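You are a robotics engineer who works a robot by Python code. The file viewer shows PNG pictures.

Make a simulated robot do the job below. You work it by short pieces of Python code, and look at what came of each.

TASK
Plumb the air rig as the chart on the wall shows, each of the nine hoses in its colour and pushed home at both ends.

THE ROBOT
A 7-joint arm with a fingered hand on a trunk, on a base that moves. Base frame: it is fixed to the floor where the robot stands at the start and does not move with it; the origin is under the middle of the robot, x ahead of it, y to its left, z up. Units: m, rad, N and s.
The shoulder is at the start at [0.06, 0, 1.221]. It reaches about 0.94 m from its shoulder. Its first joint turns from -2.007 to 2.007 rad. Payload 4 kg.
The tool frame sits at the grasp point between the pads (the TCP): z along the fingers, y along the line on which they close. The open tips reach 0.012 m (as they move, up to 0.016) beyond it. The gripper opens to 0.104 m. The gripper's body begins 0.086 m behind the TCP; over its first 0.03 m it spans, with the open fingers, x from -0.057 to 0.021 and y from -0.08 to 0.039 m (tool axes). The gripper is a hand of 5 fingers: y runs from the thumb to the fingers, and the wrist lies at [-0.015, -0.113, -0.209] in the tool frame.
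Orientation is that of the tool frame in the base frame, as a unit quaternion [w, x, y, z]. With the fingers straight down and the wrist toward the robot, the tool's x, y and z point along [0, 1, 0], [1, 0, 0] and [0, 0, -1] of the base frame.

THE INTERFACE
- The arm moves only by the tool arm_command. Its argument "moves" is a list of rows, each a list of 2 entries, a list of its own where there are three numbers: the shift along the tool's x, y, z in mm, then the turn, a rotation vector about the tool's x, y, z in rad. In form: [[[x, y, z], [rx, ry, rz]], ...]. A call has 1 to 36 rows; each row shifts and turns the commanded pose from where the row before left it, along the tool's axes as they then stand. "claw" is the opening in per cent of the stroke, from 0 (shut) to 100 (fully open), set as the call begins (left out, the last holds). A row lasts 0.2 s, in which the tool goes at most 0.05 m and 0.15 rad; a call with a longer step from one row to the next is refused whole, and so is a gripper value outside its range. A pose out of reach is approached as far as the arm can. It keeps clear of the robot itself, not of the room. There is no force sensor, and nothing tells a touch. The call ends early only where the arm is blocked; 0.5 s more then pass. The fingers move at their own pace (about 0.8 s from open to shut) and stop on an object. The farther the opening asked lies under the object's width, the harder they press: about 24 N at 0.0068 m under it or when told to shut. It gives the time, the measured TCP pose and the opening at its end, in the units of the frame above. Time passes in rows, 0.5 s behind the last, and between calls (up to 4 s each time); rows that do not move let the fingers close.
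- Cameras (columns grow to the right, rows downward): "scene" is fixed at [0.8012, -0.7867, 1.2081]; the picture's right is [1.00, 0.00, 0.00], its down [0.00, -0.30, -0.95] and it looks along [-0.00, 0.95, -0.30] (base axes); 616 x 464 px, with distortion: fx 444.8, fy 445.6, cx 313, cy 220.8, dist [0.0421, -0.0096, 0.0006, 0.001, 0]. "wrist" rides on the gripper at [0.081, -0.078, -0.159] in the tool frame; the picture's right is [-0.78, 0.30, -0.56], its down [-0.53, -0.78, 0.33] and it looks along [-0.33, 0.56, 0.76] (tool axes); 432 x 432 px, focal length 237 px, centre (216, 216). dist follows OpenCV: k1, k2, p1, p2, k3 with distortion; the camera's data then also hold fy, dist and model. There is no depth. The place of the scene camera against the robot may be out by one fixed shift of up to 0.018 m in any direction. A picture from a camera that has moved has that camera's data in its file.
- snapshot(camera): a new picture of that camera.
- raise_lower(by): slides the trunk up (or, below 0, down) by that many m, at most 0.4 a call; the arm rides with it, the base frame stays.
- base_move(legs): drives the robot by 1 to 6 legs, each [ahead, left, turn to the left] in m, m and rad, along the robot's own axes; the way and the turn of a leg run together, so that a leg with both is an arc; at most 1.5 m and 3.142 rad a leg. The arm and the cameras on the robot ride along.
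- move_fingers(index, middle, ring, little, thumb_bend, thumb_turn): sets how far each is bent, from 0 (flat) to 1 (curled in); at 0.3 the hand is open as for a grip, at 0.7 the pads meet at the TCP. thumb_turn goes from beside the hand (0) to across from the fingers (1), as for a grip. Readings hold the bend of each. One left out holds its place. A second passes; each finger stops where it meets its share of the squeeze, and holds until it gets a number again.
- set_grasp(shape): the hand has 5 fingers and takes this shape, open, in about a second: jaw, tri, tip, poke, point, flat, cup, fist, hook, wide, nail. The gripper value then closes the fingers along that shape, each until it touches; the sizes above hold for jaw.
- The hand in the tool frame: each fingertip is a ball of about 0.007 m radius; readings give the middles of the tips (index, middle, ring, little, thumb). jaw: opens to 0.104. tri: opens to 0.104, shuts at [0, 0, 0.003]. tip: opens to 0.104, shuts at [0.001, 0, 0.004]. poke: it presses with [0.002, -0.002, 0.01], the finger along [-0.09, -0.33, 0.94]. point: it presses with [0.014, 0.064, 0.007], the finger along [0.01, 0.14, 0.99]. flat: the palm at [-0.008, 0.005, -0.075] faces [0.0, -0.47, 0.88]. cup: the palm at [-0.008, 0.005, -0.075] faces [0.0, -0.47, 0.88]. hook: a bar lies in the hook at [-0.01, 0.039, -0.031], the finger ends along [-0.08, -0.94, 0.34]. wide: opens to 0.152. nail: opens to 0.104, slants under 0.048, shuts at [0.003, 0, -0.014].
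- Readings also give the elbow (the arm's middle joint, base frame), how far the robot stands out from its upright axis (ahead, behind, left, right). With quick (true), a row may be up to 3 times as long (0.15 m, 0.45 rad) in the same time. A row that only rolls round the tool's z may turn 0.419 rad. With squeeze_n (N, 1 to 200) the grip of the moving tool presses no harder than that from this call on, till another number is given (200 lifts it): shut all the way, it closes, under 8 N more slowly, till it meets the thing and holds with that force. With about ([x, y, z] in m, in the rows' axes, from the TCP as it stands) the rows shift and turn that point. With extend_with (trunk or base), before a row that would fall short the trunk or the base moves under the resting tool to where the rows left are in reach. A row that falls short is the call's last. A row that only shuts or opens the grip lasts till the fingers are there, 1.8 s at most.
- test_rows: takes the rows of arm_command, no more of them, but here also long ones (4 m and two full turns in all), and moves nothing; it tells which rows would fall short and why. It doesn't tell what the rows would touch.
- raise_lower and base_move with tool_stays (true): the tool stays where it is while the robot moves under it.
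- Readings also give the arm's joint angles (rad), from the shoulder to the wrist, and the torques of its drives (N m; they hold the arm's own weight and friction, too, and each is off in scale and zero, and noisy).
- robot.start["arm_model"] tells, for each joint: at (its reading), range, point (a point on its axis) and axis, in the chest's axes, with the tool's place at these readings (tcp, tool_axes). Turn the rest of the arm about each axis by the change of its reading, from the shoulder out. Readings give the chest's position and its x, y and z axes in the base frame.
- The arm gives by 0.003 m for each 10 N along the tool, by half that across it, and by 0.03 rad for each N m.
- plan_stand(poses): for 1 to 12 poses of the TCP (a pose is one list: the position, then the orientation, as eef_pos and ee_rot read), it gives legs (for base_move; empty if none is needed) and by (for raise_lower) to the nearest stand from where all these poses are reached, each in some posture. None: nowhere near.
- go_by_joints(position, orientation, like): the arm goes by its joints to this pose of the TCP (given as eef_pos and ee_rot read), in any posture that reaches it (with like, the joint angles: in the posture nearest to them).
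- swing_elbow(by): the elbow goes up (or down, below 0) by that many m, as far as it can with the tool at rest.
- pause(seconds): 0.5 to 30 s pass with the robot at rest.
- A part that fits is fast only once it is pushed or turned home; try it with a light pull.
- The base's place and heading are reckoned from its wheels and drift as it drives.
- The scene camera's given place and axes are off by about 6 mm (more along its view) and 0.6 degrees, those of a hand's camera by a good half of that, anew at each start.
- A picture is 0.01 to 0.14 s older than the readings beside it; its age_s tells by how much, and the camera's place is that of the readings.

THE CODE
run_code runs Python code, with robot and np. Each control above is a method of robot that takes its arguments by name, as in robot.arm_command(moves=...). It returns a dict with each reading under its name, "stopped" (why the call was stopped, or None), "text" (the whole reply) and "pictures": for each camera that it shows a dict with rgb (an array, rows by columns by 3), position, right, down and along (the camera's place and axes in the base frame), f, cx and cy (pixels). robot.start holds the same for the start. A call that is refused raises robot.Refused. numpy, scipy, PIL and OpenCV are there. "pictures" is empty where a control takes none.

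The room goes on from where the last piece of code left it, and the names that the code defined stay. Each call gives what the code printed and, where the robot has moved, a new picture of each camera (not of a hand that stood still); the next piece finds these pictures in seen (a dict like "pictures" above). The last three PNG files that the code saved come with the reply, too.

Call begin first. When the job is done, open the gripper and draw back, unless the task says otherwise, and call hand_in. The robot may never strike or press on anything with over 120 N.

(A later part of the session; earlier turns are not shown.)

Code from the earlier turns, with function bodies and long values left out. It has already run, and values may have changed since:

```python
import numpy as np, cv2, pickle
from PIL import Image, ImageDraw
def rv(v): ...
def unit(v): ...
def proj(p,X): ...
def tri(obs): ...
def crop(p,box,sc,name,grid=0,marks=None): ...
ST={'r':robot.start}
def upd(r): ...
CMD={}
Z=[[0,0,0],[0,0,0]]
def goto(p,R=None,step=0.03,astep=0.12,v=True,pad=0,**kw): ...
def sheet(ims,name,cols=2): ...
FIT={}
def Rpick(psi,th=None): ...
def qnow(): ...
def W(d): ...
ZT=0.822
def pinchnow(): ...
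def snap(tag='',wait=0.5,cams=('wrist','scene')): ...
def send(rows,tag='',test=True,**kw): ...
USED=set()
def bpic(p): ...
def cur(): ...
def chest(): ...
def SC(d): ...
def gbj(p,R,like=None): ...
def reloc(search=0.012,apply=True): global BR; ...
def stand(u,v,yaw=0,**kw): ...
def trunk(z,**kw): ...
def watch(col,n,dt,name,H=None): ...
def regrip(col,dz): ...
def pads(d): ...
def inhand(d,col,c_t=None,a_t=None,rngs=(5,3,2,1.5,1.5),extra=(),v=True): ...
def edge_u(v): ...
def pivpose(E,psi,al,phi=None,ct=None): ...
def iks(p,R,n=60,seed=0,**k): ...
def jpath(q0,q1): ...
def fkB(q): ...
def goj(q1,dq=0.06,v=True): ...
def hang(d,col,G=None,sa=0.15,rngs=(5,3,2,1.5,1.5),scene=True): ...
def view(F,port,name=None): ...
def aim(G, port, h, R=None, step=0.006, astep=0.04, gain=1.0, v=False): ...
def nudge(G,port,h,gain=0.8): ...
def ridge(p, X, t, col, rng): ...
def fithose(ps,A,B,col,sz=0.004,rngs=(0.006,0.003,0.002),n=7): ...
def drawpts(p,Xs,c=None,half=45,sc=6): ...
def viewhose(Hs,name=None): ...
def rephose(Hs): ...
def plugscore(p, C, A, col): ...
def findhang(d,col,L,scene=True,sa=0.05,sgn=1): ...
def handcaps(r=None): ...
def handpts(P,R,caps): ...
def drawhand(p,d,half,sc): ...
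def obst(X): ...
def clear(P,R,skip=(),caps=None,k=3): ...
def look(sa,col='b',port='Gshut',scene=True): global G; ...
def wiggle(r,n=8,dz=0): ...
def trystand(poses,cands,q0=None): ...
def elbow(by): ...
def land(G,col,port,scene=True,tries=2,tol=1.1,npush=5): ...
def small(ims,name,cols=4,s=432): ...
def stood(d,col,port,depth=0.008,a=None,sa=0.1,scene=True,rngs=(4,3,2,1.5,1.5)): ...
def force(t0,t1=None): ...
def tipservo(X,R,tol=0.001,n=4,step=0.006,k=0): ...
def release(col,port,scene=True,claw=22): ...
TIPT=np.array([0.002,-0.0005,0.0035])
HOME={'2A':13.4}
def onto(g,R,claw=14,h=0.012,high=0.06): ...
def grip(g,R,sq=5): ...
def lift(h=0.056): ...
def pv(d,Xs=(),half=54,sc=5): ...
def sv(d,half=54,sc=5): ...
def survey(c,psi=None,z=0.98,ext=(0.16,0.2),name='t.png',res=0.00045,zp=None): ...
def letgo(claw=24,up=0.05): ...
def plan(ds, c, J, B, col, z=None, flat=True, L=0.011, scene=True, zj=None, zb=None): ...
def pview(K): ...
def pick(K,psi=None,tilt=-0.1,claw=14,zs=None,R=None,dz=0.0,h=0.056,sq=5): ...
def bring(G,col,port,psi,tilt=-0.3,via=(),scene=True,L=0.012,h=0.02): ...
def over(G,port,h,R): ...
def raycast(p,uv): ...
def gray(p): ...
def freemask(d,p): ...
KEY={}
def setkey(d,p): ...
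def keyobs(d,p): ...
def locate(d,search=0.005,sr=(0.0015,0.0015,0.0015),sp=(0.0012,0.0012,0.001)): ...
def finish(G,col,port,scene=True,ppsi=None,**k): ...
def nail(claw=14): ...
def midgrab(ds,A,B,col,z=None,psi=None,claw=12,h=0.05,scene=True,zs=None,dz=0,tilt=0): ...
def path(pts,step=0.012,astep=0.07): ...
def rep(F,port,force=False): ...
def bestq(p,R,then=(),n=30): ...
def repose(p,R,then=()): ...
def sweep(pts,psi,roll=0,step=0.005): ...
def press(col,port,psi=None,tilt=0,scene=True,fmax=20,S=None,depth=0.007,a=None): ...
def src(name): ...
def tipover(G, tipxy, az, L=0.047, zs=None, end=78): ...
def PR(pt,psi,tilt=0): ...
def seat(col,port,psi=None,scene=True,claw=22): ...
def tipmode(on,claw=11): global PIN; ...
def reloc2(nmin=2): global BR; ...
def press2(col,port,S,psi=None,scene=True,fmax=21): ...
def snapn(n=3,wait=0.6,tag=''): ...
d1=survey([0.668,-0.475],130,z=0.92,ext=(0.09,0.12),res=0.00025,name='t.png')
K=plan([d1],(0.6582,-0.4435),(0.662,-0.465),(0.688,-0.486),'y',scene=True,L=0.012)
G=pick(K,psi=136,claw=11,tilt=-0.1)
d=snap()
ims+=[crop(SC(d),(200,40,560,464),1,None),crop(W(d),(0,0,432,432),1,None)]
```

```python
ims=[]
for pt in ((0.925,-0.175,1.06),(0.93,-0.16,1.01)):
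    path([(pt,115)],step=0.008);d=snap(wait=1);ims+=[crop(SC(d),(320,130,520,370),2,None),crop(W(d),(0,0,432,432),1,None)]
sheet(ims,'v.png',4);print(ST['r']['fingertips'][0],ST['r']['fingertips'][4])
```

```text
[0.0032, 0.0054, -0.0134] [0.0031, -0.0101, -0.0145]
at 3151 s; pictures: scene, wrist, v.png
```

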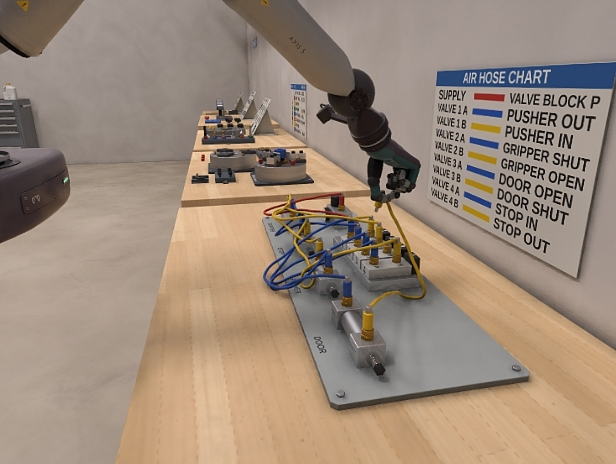

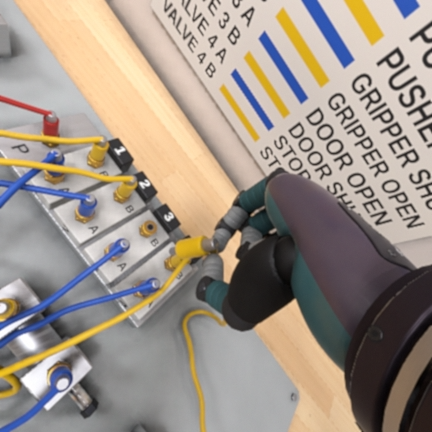

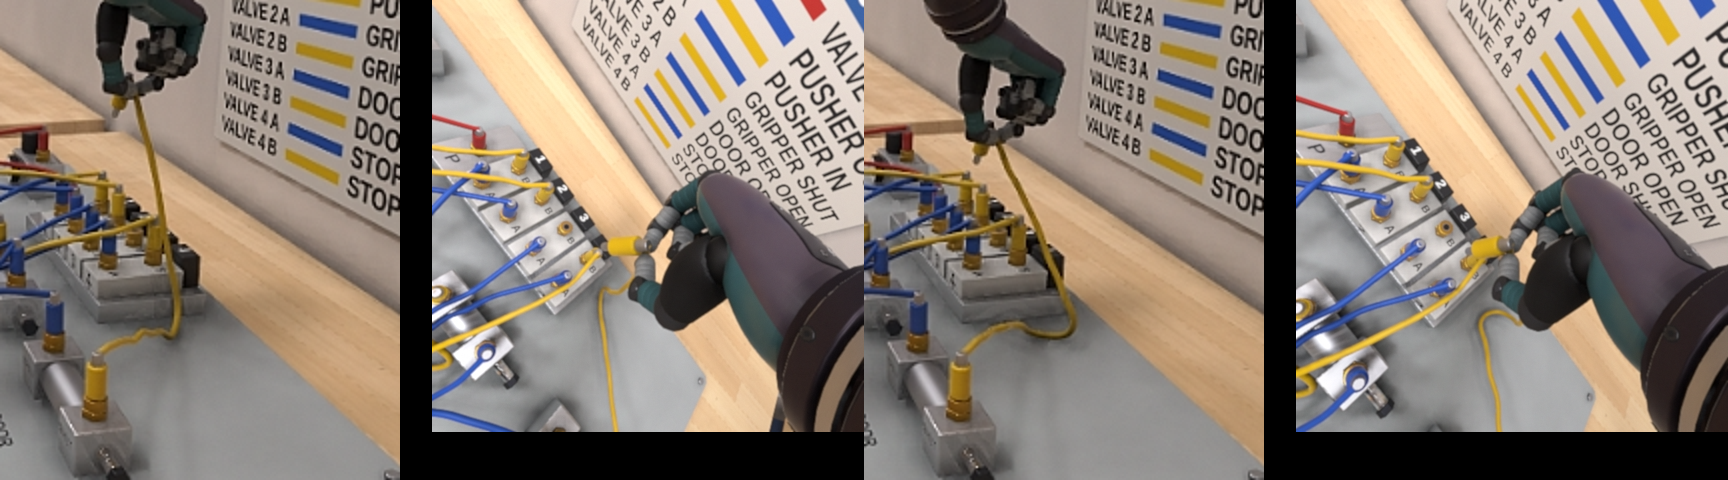

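```python
R=Rpick(115,-0.3);Gt2={'top_t':np.array([0.013,-0.002,-0.022])}
goto(over(Gt2,'3B',0.04,R),R,step=0.008,v=False);goto(over(Gt2,'3B',0.015,R),R,step=0.005,v=False);d=snapn(2,wait=2)
G=findhang(d,'y',0.013,scene=True,sa=0.25);rep(G,'3B');print(G['score'],G['top_t']*1000,clear(CMD['p']-[0,0,0.032],R,skip=('fit3B',)))
small(view(G,'3B')+[sv(d,half=90,sc=3)],'v.png',3,540)
```

```text
e [-4.   2.5 18.5] lean [-3.  2.] [38, 14] lm2.0 c0.5
1.1945223845637165 [ 11.7197  -2.2601 -26.9522] [(13.3, 'plug3A'), (15.2, 'sol'), (20.5, 'plug4B')]
at 3157 s; pictures: scene, wrist, v.png
```

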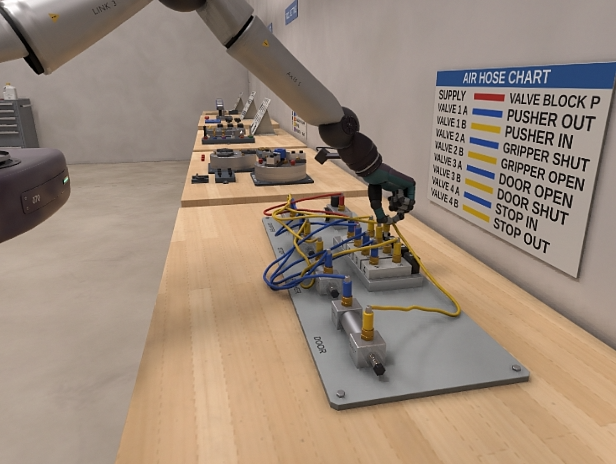

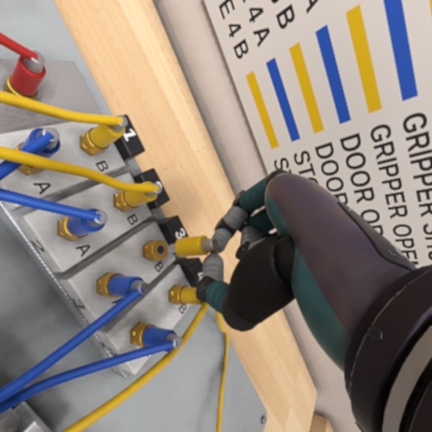

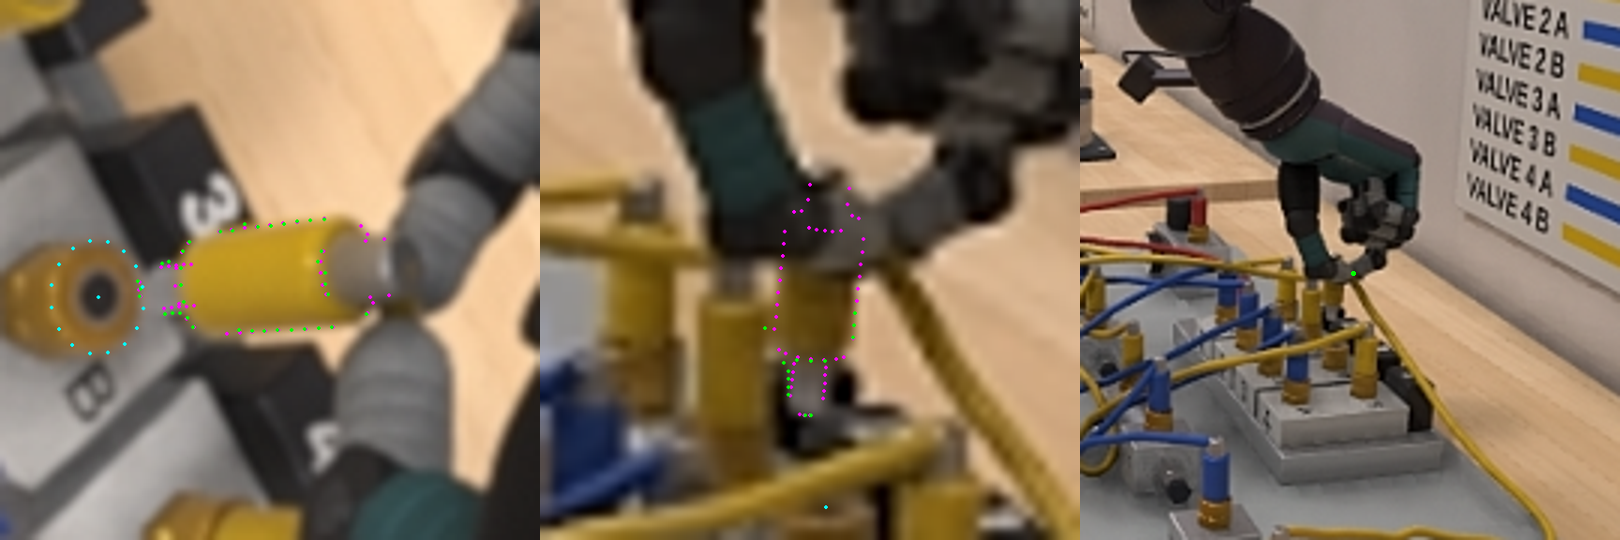

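```python
G=land(G,'y','3B',scene=True,sf=0.1,tries=1);print('landed',G['ok']);small(G['ims'][-4:],'v.png',4,400)
```

```text
e [0.6 0.8 7.3] lean [-2.  2.] [34, 14] lm3.0 c0.6
  e [ 0.2 -0.5  3.7] lean [-3.  3.] [37, 6] lm3.1 c0.8
  e [ 1.6  0.6 -3.2] lean [-0.  5.] [31, 5] lm2.1 c0.6
  e [ 0.6  0.5 -3.6] lean [0. 2.] [31, 5] lm1.0 c0.7
  e [ 0.4  0.8 -5.7] lean [0. 1.] [29, 4] lm1.0 c0.8
  e [ 0.1  0.5 -5.4] lean [-1.  2.] [25, 2] lm0.9 c0.7
poor fit or lean
landed False
at 3167 s; pictures: scene, wrist, v.png
```

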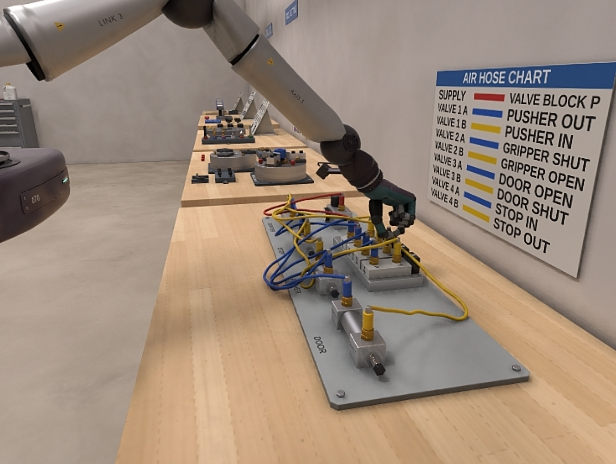

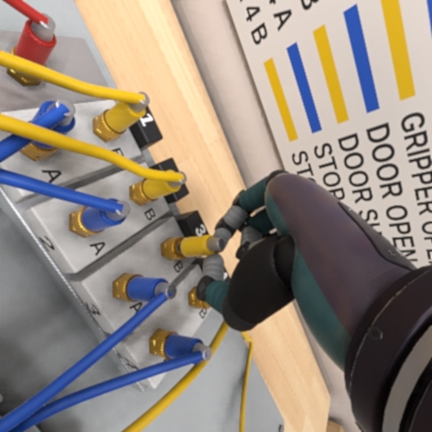

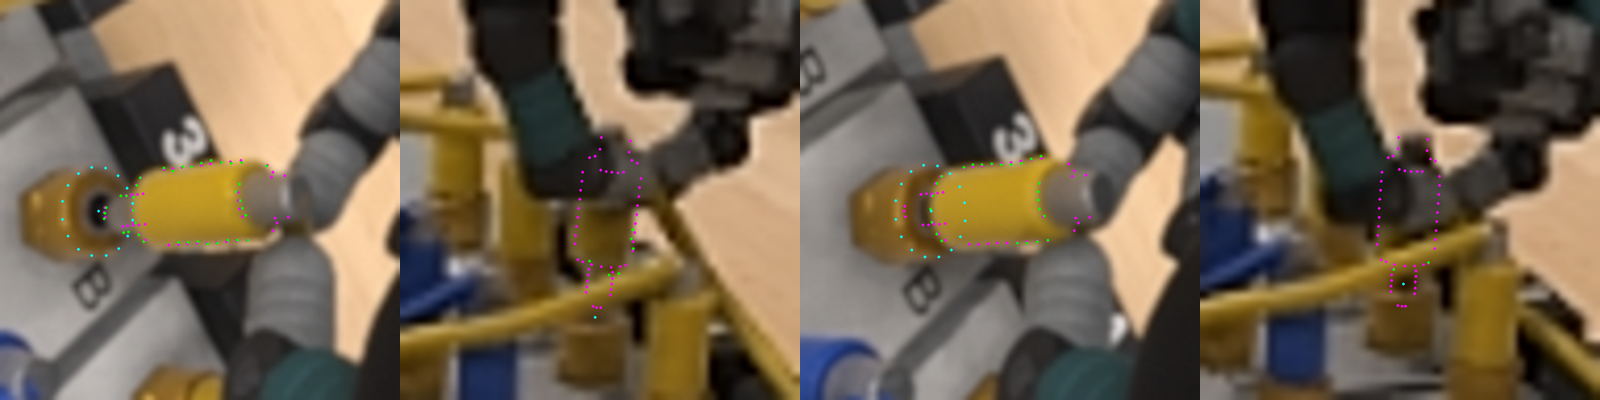

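```python
port='3B';col='y'
for j in range(2):
    top=G['c']-0.02*G['a'];s_=(FIT[port]-top)*[0.6,0.6,0];s_[2]=-0.0025
    goto(CMD['p']+s_,step=0.002,v=False);d=snapn(2);G=stood(d,col,port,depth=0.007,a=G['a'],sa=0.12,scene=False);rep(G,port)
    if G['depth']>6.6: break
print(clear(*cur(),skip=('fit3B',)))
USED.add(port);goto(CMD['p']+[0,0,0.002],step=0.002,v=False);send([Z]*5,claw=18);d=snapn(2);ims=[pv(d,half=80,sc=4),sv(d,half=40,sc=8)]
goto(CMD['p']+[0,0,0.014],step=0.003,v=False);d=snapn(2);ims+=[pv(d,half=80,sc=4),sv(d,half=40,sc=8)]
small(ims,'v.png',4,480)
```

```text
e [ 0.5  0.9 -6. ] lean [-0.  1.] [29] lm0.9 c0.8
  e [ 0.3  0.7 -6.6] lean [1. 1.] [30] lm0.9 c0.7
[(13.2, 'sol'), (13.7, 'plug3A'), (19.1, 'plug4B')]
at 3174 s; pictures: scene, wrist, v.png
```

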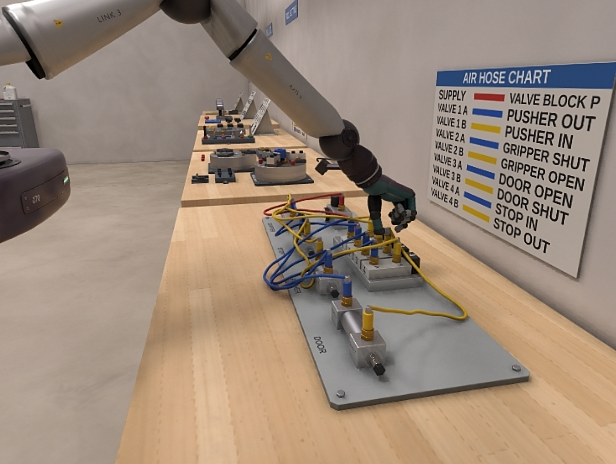

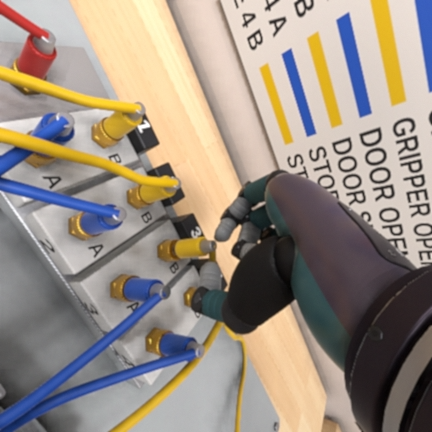

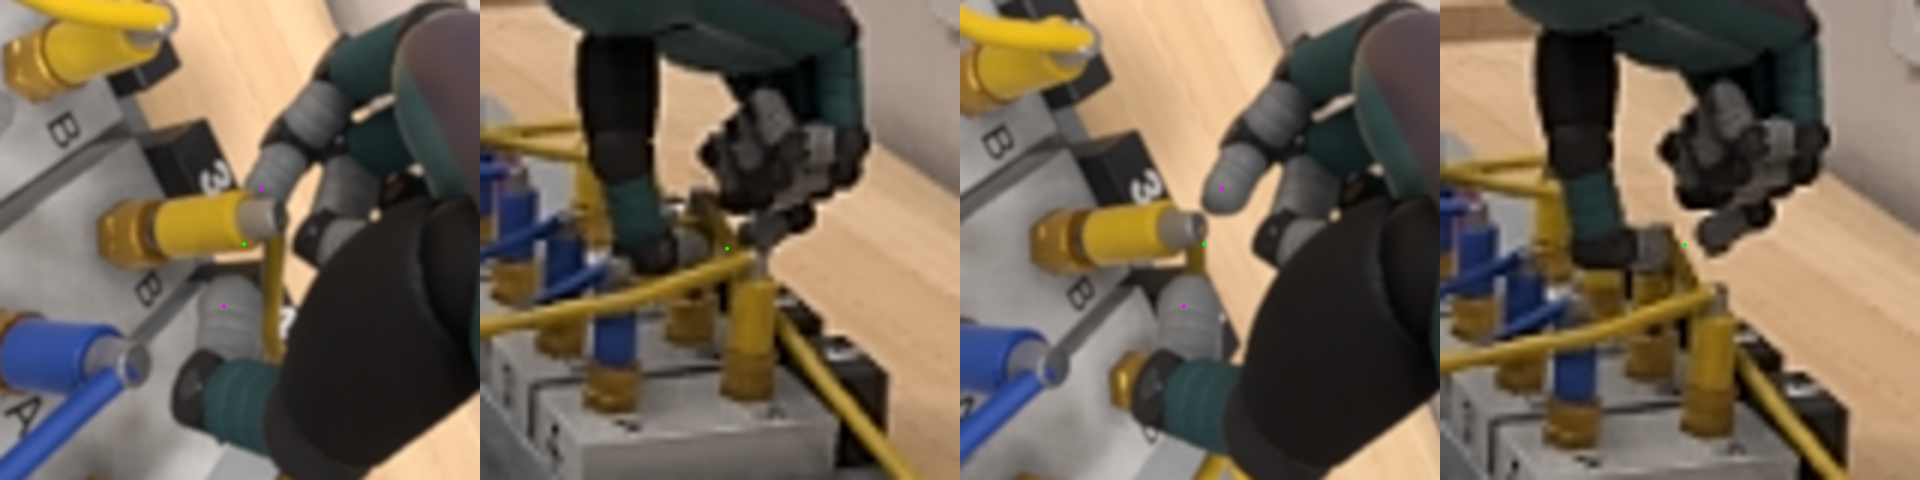

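```python
goto(CMD['p']+[0,0,0.02],step=0.005,v=False);goto(CMD['p']+[0,0,0.04],step=0.012,v=False);upd(robot.set_grasp(shape='poke'))
R=Rpick(65,0)@rv([-0.2,0,0]);goto(FIT['3B']+[0,0,0.08]-R@TIPT,R,step=0.015,astep=0.08,v=False,pad=3)
d=snapn(2);S=stood(d,'y','3B',scene=True,depth=0.007,sa=0.2);rep(S,'3B');small(view(S,'3B'),'v.png',2,540)
```

```text
e [-0.5  0.2 -7.2] lean [-3.  0.] [28, 17] lm9.0 c1.0
at 3182 s; pictures: scene, wrist, v.png
```

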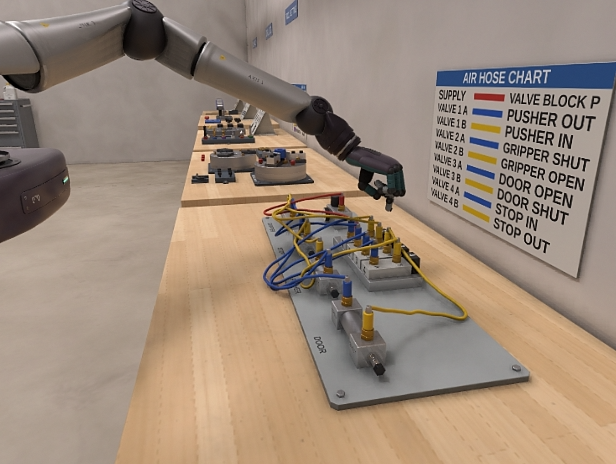

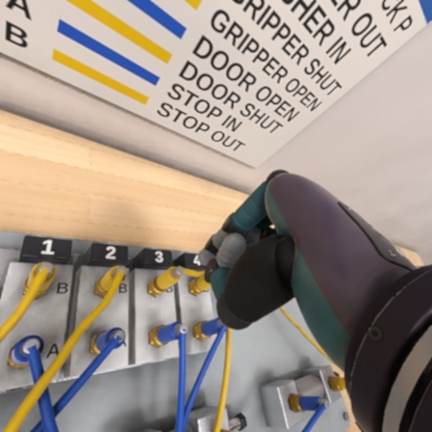

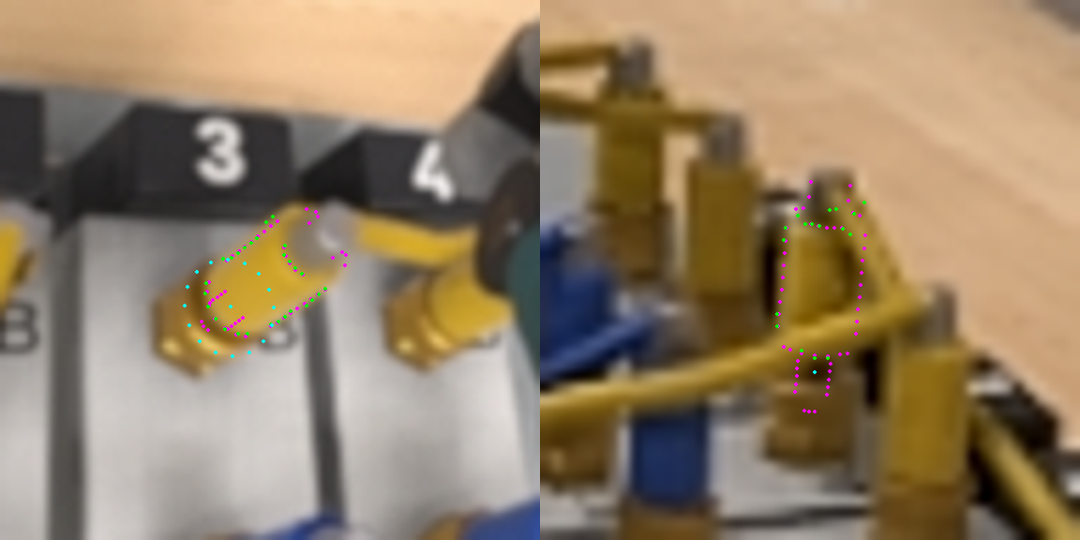

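```python
S=press2('y','3B',S,psi=65);small(S['ims'],'v.png',4,400)
```

```text
tip err [ 0.3 -0.2 -0.3]
  tip [ 3.2  0.1 45.1] F [-1. -0.  3.] top [3.2 0.7] depth 7.0
  tip [-1.3 -0.6 45.4] F [-0. -0.  6.] top [-0.7 -0.3] depth 7.0
  tip [ 0.8 -1.7 44.9] F [-0.  0. 13.] top [ 2.9 -1.3] depth 7.6
  tip [-1.5  1.  43.9] F [ 1.  0. 11.] top [-1.5  1.6] depth 8.4
  tip [ 0.8 -0.1 42.4] F [-1. -0. 10.] top [ 1.3 -1.2] depth 10.2
  tip [-1.1  1.3 40.8] F [ 0. -0. 10.] top [-1.2  1.2] depth 11.6
  tip [ 3.1 -0.3 39.7] F [-2.  3. 13.] top [ 2.5 -0.5] depth 12.1
  tip [ 2.1  0.5 38.7] F [-1.  3. 19.] top [ 3.7 -1.5] depth 12.6
  tip [ 2.   0.3 38.5] F [ 0.  4. 24.] top [ 3.2 -2. ] depth 12.5
  e [ -0.6   1.3 -11.3] lean [-2.  3.] [29, 16] lm9.0 c1.4
at 3204 s; pictures: scene, wrist, v.png
```

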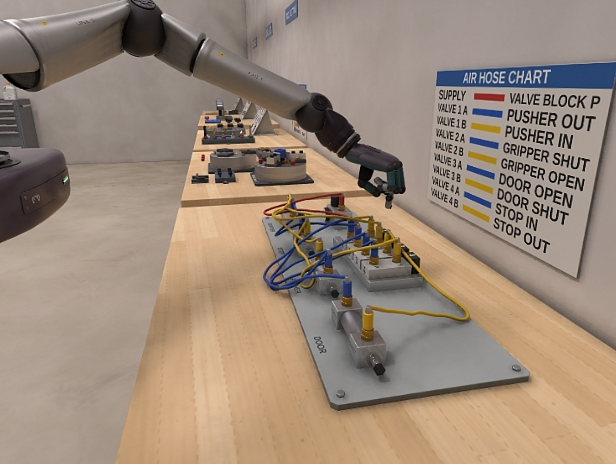

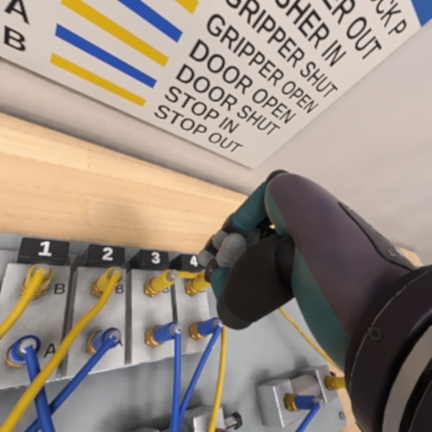

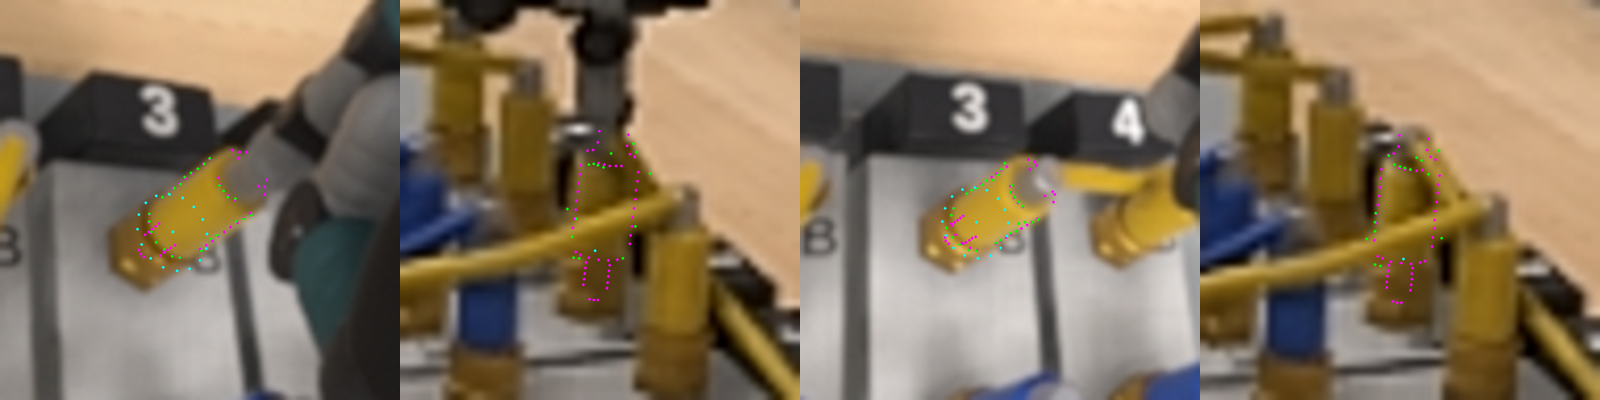

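```python
def repress(col,port,psi,scene=True,fmax=24,pre=True,aim=(0,0)):
    # centred press on a plug that is already deep; logs lean and depth under load
    R=Rpick(psi,0)@rv([-0.2,0,0]);O=FIT[port];t=np.array(ST['r']['fingertips'][0])
    goto(O+[0,0,0.08]-R@TIPT,R,step=0.015,astep=0.08,v=False,pad=3);d=snapn(2);S=stood(d,col,port,depth=0.0125,scene=scene);dep0=S['depth']
    X=O+[aim[0],aim[1],0.046];goto(X+[0,0,0.004]-R@t,R,step=0.008,v=False);d=snap(wait=0.5);x,n,_=locate(d);P,RR=d['tool']
    off=0.5*((P+x[3:]+RR@t)-(cur()[0]+cur()[1]@t));tipservo(X-off,R);T0=np.array(ST['r']['joint torques']);log=[]
    for k in range(10):
        P,RR=cur();tp=P+RR@(0.5*(t+ST['r']['fingertips'][0]))+off;s_=(X-tp)*[0.4,0.4,0];s_[2]=-0.003
        goto(CMD['p']+s_,step=0.002,v=False,lim=30);P,RR=cur();tp=P+RR@np.array(ST['r']['fingertips'][0])+off;f=force(T0)
        log.append('(%.0f,%.0f,%.1f)%.0fN'%(*((tp-O)*1000),f[2]))
        if f[2]>fmax or (tp-O)[2]<0.034 or np.linalg.norm((tp-X)[:2])>0.0055: break
    d=snapn(2);S1=stood(d,col,port,depth=0.0125,scene=scene,sa=0.2);ims=view(S1,port)
    goto(O+[0,0,0.052]-R@t,step=0.003,v=False,lim=30);goto(O+[0,0,0.08]-R@TIPT,R,step=0.01,v=False,pad=3)
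    d=snapn(2);S=stood(d,col,port,depth=0.0125,scene=scene);S['ims']=ims+view(S,port)
    print(port,'before %.1f'%dep0,' '.join(log),'| loaded %.1f'%S1['depth'],'lean',np.degrees(S1['a'][:2]).round(1),'after %.1f'%S['depth'],np.degrees(S['a'][:2]).round(1));return S
S=repress('y','3B',65,aim=(-0.0007,0.0005));small(S['ims'],'v.png',4,400)
```

```text
tip err [ 0.3 -0.8 -1.1]
3B before 13.2 (0,-0,42.2)0N (-2,1,40.6)1N (1,2,39.5)6N (-0,2,38.9)11N (0,2,39.6)16N (-1,3,39.6)20N (-1,2,38.2)25N | loaded 12.6 lean [-2.2 -0.8] after 11.8 [-0.8  0.6]
at 3219 s; pictures: scene, wrist, v.png
```

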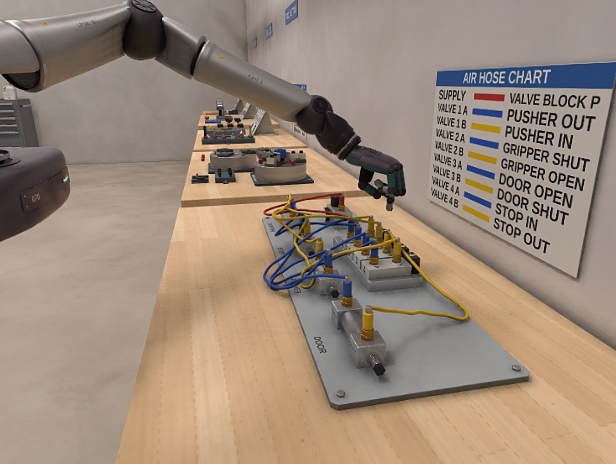

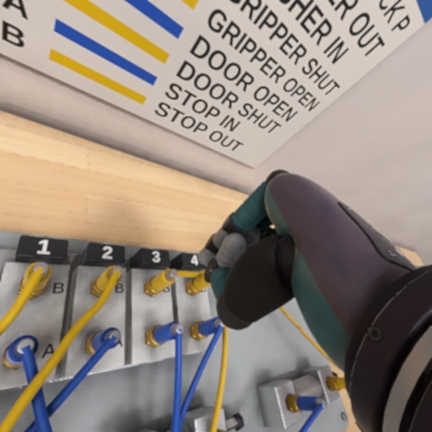

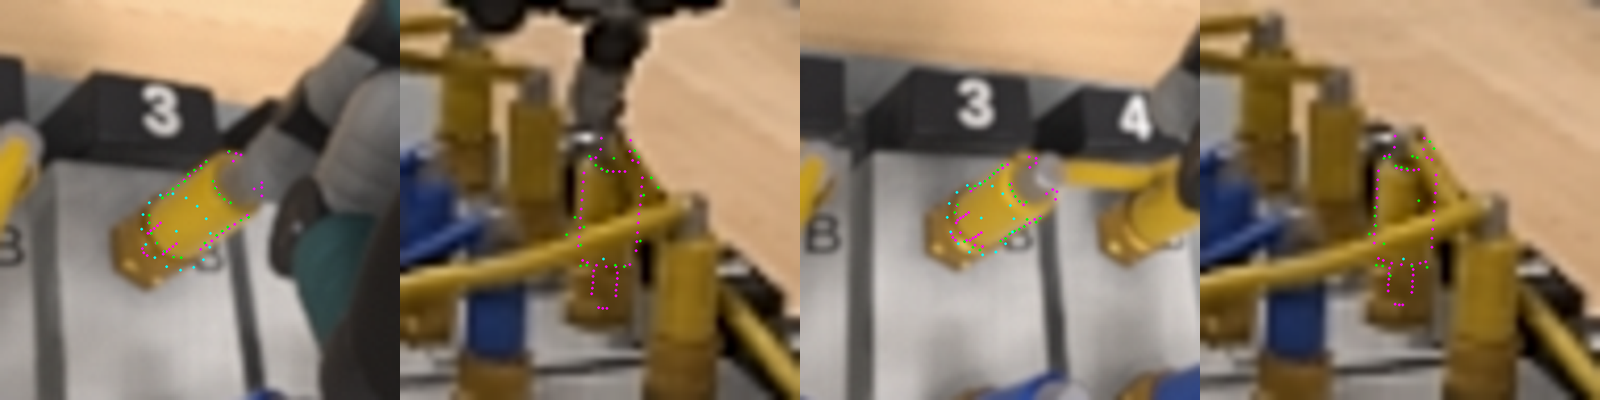

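```python
HOME['3B']=(12.6,38.2,25)
CAMT=np.array([0.081,-0.078,-0.159]);CRt=unit([-0.78,0.30,-0.56]);CAt=unit([-0.33,0.56,0.76]);CDt=np.cross(CAt,CRt)
def campose(C,T,px=(150,250),roll=0):
    C=np.array(C,float);w=unit(np.array(T,float)-C);dt=unit(CAt+CRt*(px[0]-216)/237+CDt*(px[1]-216)/237)
    up_t=np.array([-1.,0.25,0]);a1=unit(up_t-dt*np.dot(up_t,dt));b1=unit(np.array([0,0,1.])-w*w[2]);b1=rv(w*np.radians(roll))@b1
    R=np.column_stack([w,b1,np.cross(w,b1)])@np.column_stack([dt,a1,np.cross(dt,a1)]).T
    return C-R@CAMT,R
def lowest(p,R):
    X,r=handpts(p,R,handcaps());k=(X[:,2]-r).argmin();m=X[:,0]+r>0.68;return (X[k]-[0,0,r[k]]).round(3),round(float((X[m,2]-r[m]).min()),3) if m.any() else None
for C,T in (((0.63,-0.35,0.93),(0.81,-0.35,0.895)),((0.93,-0.33,0.96),(0.93,-0.12,0.905)),((0.78,-0.085,1.01),(0.93,-0.085,0.905))):
    for roll in (-30,0,30):
        p,R=campose(C,T,roll=roll);print(C,roll,p.round(3),'z',R[:,2].round(2),'wrist',(p+R@[-0.015,-0.113,-0.209]).round(3),lowest(p,R),clear(p,R,k=1))
```

```text
(0.63, -0.35, 0.93) -30 [ 0.823 -0.321  0.934] z [ 0.89 -0.39 -0.24] wrist [ 0.61  -0.335  1.041] (array([ 0.63 , -0.35 ,  0.908]), 0.917) [(1.6, 'plugDopen')]
(0.63, -0.35, 0.93) 0 [ 0.824 -0.345  0.943] z [ 0.85 -0.31 -0.42] wrist [ 0.609 -0.389  1.035] (array([ 0.609, -0.355,  0.907]), 0.934) [(25.2, 'plugDopen')]
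(0.63, -0.35, 0.93) 30 [ 0.823 -0.371  0.939] z [ 0.83 -0.14 -0.54] wrist [ 0.603 -0.433  1.002] (array([ 0.609, -0.352,  0.906]), 0.927) [(26.6, 'plugDshut')]
(0.93, -0.33, 0.96) -30 [ 0.901 -0.138  0.952] z [ 0.39  0.87 -0.29] wrist [ 0.915 -0.343  1.072] (array([ 0.872, -0.163,  0.938]), 0.938) [(17.5, 'plug4A')]
(0.93, -0.33, 0.96) 0 [ 0.925 -0.135  0.961] z [ 0.31  0.83 -0.47] wrist [ 0.969 -0.344  1.066] (array([ 0.93 , -0.33 ,  0.938]), 0.938) [(29.9, 'plug4A')]
(0.93, -0.33, 0.96) 30 [ 0.951 -0.136  0.957] z [ 0.14  0.8  -0.59] wrist [ 1.013 -0.353  1.034] (array([ 0.932, -0.351,  0.937]), 0.937) [(23.9, 'plug4B')]
(0.78, -0.085, 1.01) -30 [ 0.958 -0.056  0.936] z [ 0.72 -0.39 -0.58] wrist [ 0.807 -0.07   1.119] (array([ 0.959, -0.057,  0.926]), 0.926) [(-1.5, 'plug2B')]
(0.78, -0.085, 1.01) 0 [ 0.963 -0.08   0.943] z [ 0.61 -0.31 -0.73] wrist [ 0.803 -0.124  1.114] (array([ 0.964, -0.081,  0.933]), 0.933) [(13.6, 'plug2B')]
(0.78, -0.085, 1.01) 30 [ 0.96  -0.106  0.94 ] z [ 0.54 -0.14 -0.83] wrist [ 0.784 -0.168  1.087] (array([ 0.962, -0.105,  0.929]), 0.929) [(2.3, 'plug3B')]
at 3219 s; pictures: none, as the robot has not moved
```

```python
for C,T in (((0.63,-0.35,0.93),(0.81,-0.35,0.895)),((0.93,-0.33,0.96),(0.93,-0.12,0.905)),((0.78,-0.085,1.02),(0.93,-0.085,0.905))):
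    for roll in (-15,10,30):
        p,R=campose(C,T,px=(75,260),roll=roll);qs=iks(p,R,n=12);print(C,roll,p.round(3),'z',R[:,2].round(2),'wrist',(p+R@[-0.015,-0.113,-0.209]).round(3),lowest(p,R),clear(p,R,k=1),len(qs))
```

```text
(0.63, -0.35, 0.93) -15 [ 0.812 -0.304  0.981] z [ 0.97 -0.2  -0.16] wrist [ 0.591 -0.372  1.034] (array([ 0.611, -0.359,  0.904]), 0.965) [(51.4, 'plugDopen')] 12
(0.63, -0.35, 0.93) 10 [ 0.815 -0.344  0.992] z [ 0.95 -0.2  -0.24] wrist [ 0.587 -0.41   1.017] (array([ 0.61 , -0.355,  0.901]), 0.971) [(71.7, 'plugDopen')] 12
(0.63, -0.35, 0.93) 30 [ 0.814 -0.377  0.988] z [ 0.94 -0.16 -0.31] wrist [ 0.582 -0.433  0.992] (array([ 0.61 , -0.351,  0.9  ]), 0.963) [(57.1, 'plugDshut')] 12
(0.93, -0.33, 0.96) -15 [ 0.884 -0.145  0.999] z [ 0.2   0.95 -0.22] wrist [ 0.952 -0.363  1.067] (array([ 0.939, -0.349,  0.935]), 0.935) [(63.7, 'plug4A')] 7
(0.93, -0.33, 0.96) 10 [ 0.924 -0.142  1.01 ] z [ 0.2   0.93 -0.3 ] wrist [ 0.99  -0.367  1.049] (array([ 0.935, -0.35 ,  0.933]), 0.933) [(68.9, 'plug4B')] 0
(0.93, -0.33, 0.96) 30 [ 0.957 -0.143  1.006] z [ 0.16  0.92 -0.37] wrist [ 1.013 -0.374  1.025] (array([ 0.931, -0.35 ,  0.932]), 0.932) [(61.6, 'plug4B')] 0
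(0.78, -0.085, 1.02) -15 [ 0.966 -0.039  0.984] z [ 0.8  -0.2  -0.57] wrist [ 0.791 -0.107  1.131] (array([ 0.968, -0.039,  0.974]), 0.974) [(49.3, 'plug2B')] 11
(0.78, -0.085, 1.02) 10 [ 0.973 -0.079  0.993] z [ 0.74 -0.2  -0.64] wrist [ 0.78  -0.145  1.117] (array([ 0.975, -0.079,  0.983]), 0.983) [(60.0, 'plug2B')] 11
(0.78, -0.085, 1.02) 30 [ 0.971 -0.112  0.99 ] z [ 0.7  -0.16 -0.69] wrist [ 0.765 -0.168  1.097] (array([ 0.973, -0.112,  0.98 ]), 0.98) [(54.3, 'plug3B')] 10
at 3219 s; pictures: none, as the robot has not moved
```

```python
goto(CMD['p']+[-0.03,0,0.1],step=0.015,v=False)
VIEWS={}
def sideview(C,T,roll=10,name=None,px=(75,260),hi=0.08):
    p,R=campose(C,T,px=px,roll=roll);goto(p+[0,0,hi],R,step=0.02,astep=0.08,v=False);goto(p,R,step=0.012,v=False);d=snapn(6,wait=1);VIEWS[name]=d;print(name,qnow().round(2));return d
def strip(d,ports,sc=0.0001,h=(-0.022,0.043),w=0.016,name=None):
    # each plug re-projected onto an upright plane through its port, facing the camera
    x,n,p=locate(d);ims=[]
    for k in ports:
        O=FIT[k];e=unit(np.cross([0,0,1.],p['position']-O));zs=np.arange(h[1],h[0],-sc);xs=np.arange(-w,w,sc)
        P=O+xs[None,:,None]*e+zs[:,None,None]*np.array([0,0,1.]);u=proj(p,P.reshape(-1,3)).reshape(len(zs),len(xs),2).astype(np.float32)
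        I=Image.fromarray(cv2.remap(p['rgb'],u[...,0],u[...,1],cv2.INTER_CUBIC));D=ImageDraw.Draw(I)
        for z in np.arange(-0.02,0.0401,0.005): r=(h[1]-z)/sc;D.line([0,r,12 if abs(z*100-round(z*100))<0.1 else 6,r],fill=(255,0,255));D.line([I.size[0]-8,r,I.size[0],r],fill=(255,0,255))
        D.text((16,4),'%s el%.0f d%.0f'%(k,np.degrees(np.arcsin(unit(p['position']-O)[2])),1000*np.linalg.norm(p['position']-O)),fill=(255,0,255));ims.append(I)
    if name: sheet(ims,name,min(len(ims),6))
    return ims
d=sideview((0.77,-0.12,1.02),(0.93,-0.085,0.905),name='vf')
crop(W(d),(0,130,260,400),5,'a.png')
```

```text
vf [-0.67  1.17 -0.68  1.51 -0.55 -0.92 -0.07]
at 3228 s; pictures: scene, wrist, a.png
```

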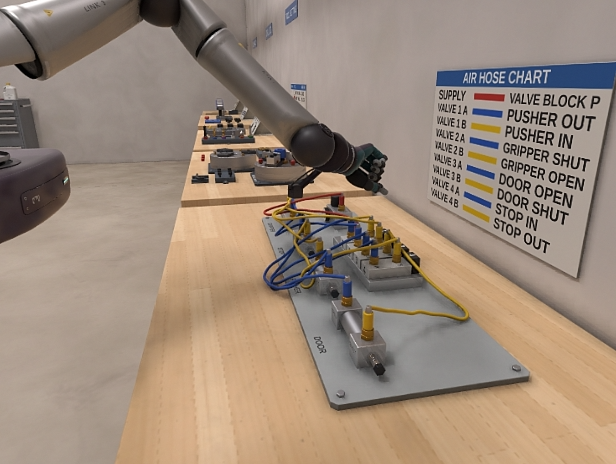

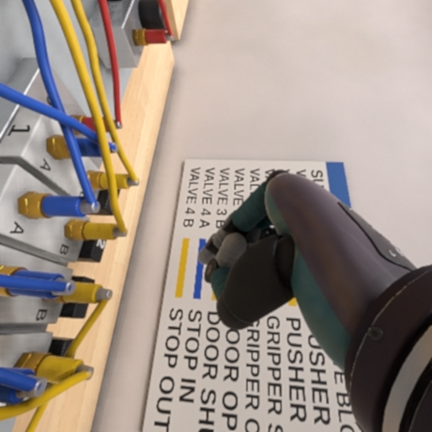

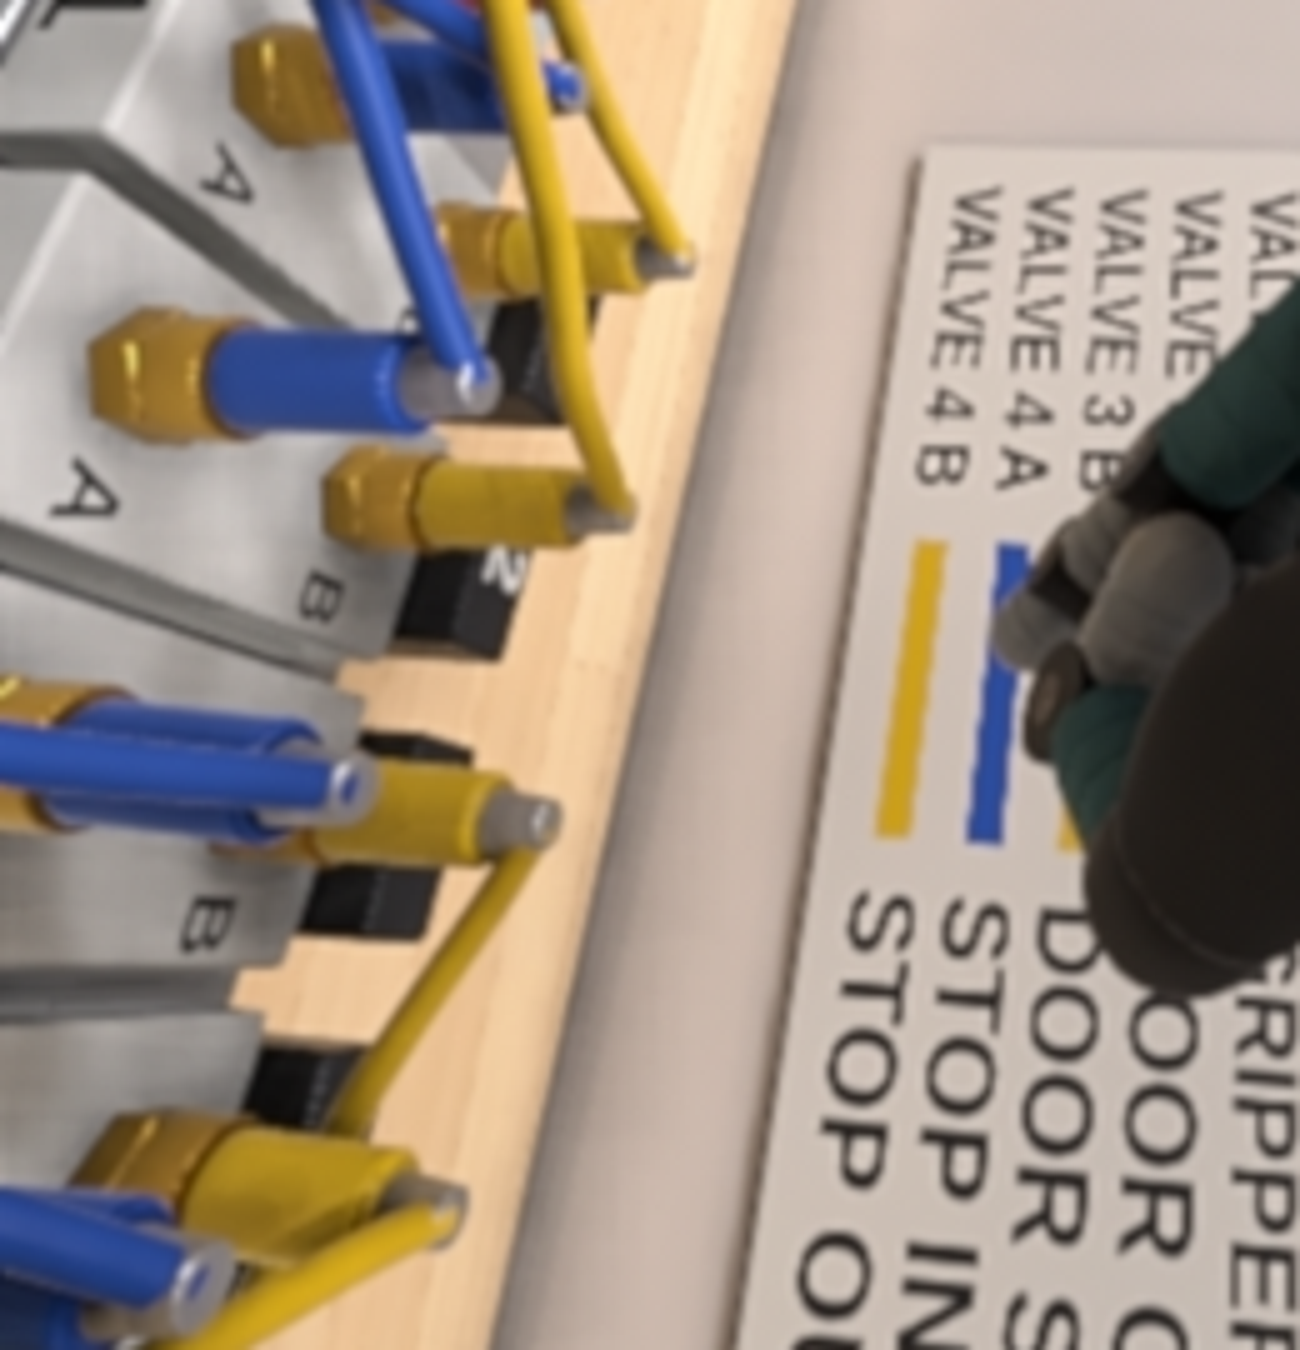

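```python
d2=sideview((0.77,-0.03,1.03),(0.93,-0.07,0.905),name='vf2',hi=0.02)
ims=strip(d,['1B','2B','3B','4B','1A','2A'])+strip(d2,['3B','4B','2A','3A','4A','P']);sheet(ims,'v.png',6)
```

```text
vf2 [-0.92  1.2  -0.79  1.5   0.01 -0.44 -0.15]
at 3232 s; pictures: scene, wrist, v.png
```

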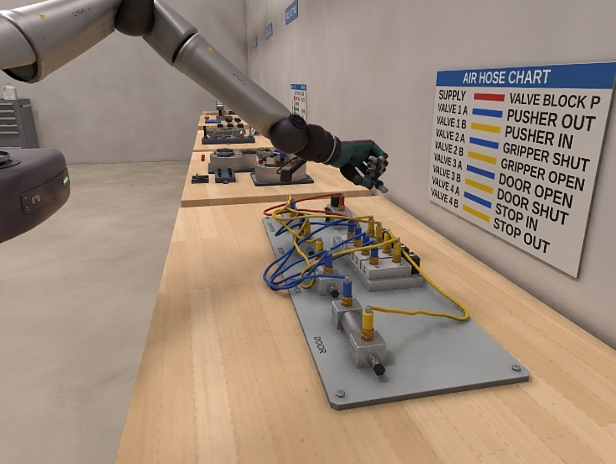

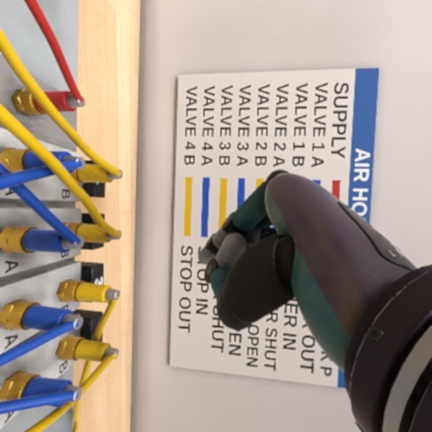

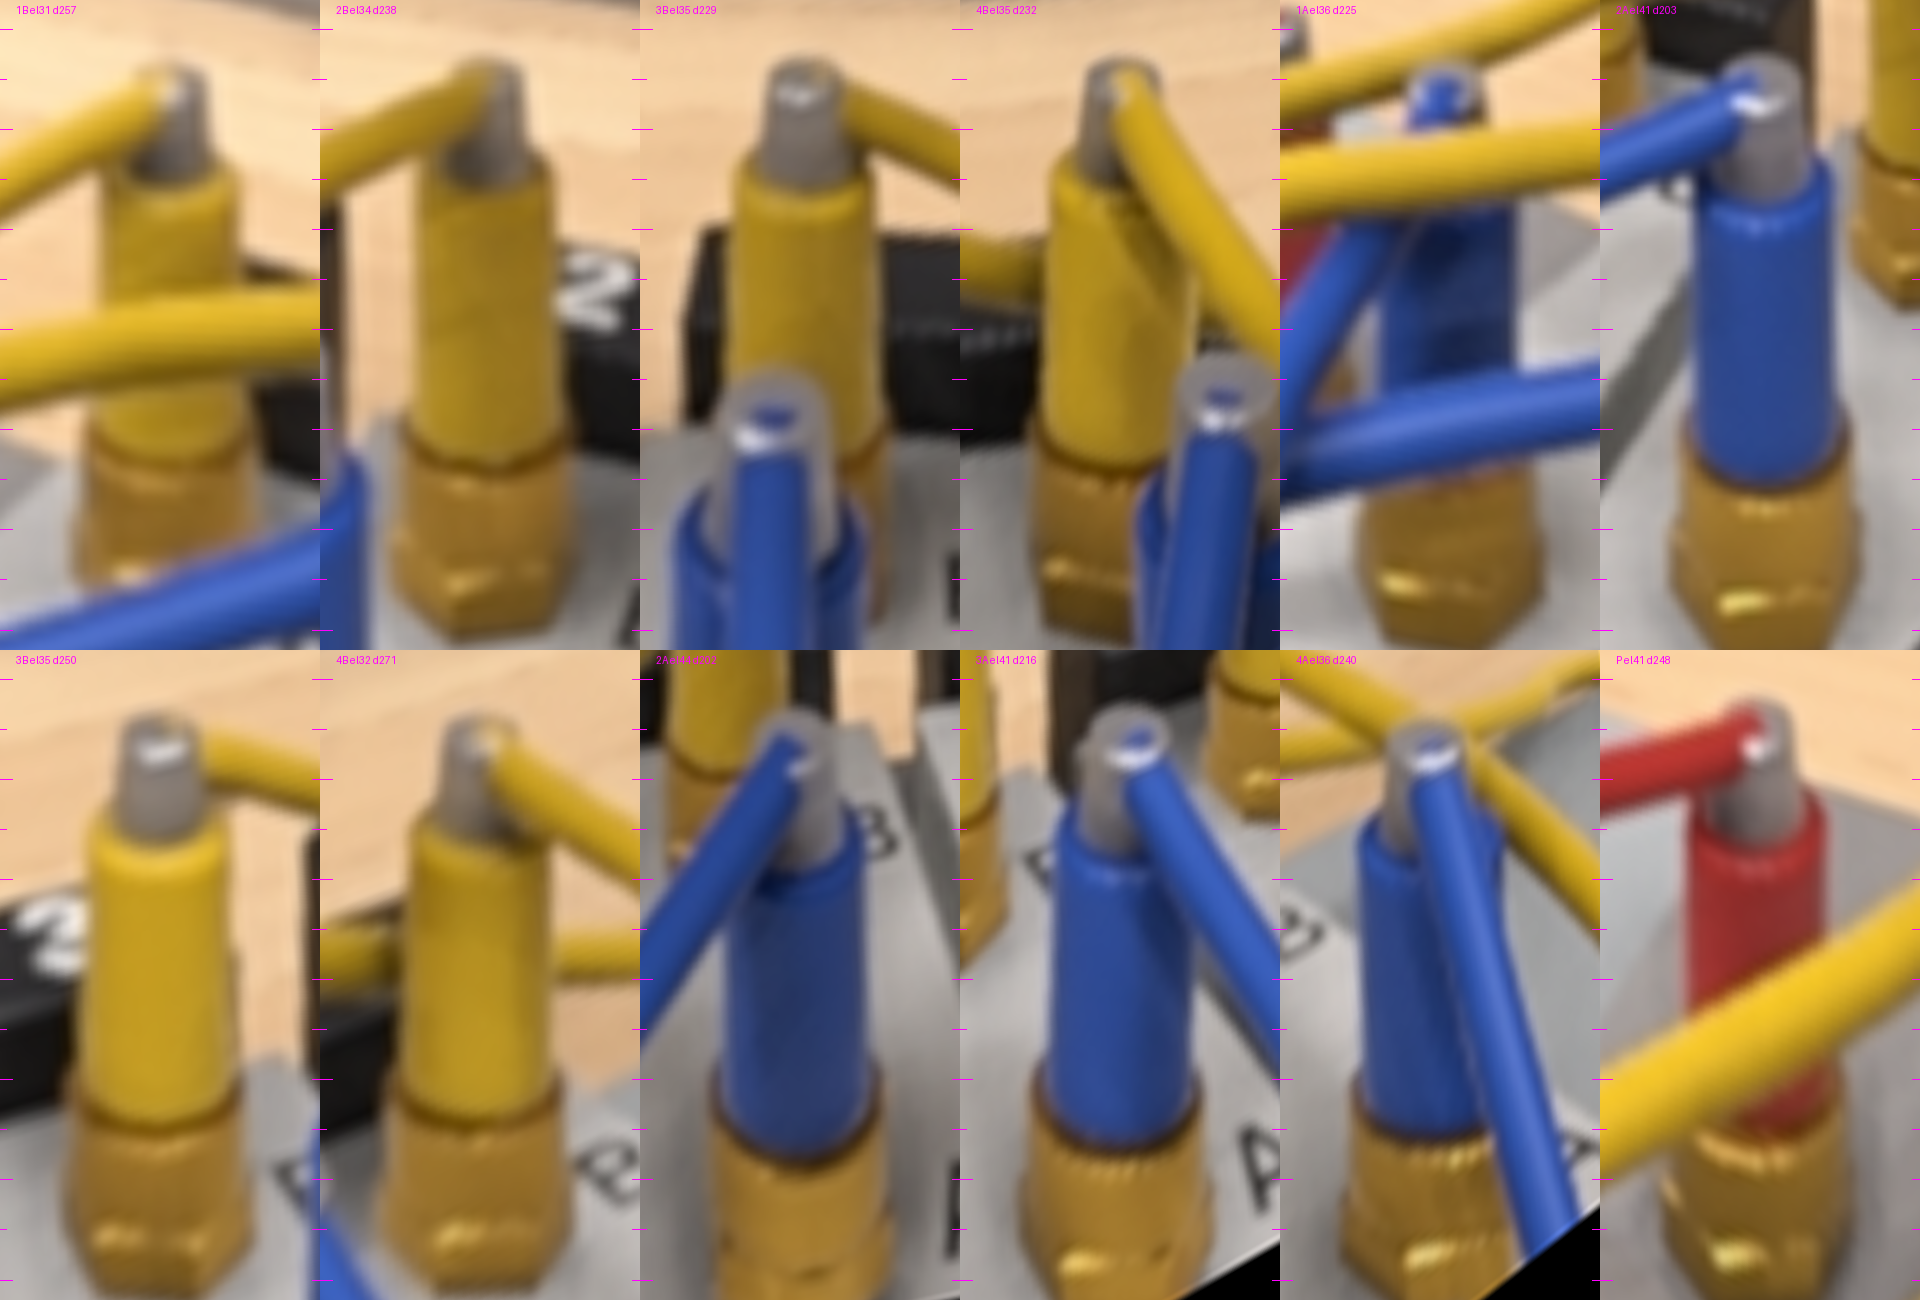

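```python
goto(CMD['p']+[0,0,0.06],step=0.015,v=False)
stand(0.05,-0.30);KEY.clear()
d=sideview((0.64,-0.355,0.935),(0.81,-0.352,0.895),name='door',hi=0.1)
ims=strip(d,['Dopen','Dshut'])
goto(CMD['p']+[-0.02,0,0.04],step=0.012,v=False)
d=sideview((0.635,-0.22,0.965),(0.81,-0.14,0.895),name='push',hi=0.01)
ims+=strip(d,['Pin','Pout','Dopen']);sheet(ims,'v.png',6)
```

```text
stand [ 0.0447 -0.3011  1.2238] tool [ 0.7709 -0.0813  1.0633]
door [-0.24  1.46 -0.75  1.35 -0.21 -1.37 -0.31]
push [-0.47  1.4  -0.76  1.31 -0.47 -1.36 -0.19]
at 3249 s; pictures: scene, wrist, v.png
```

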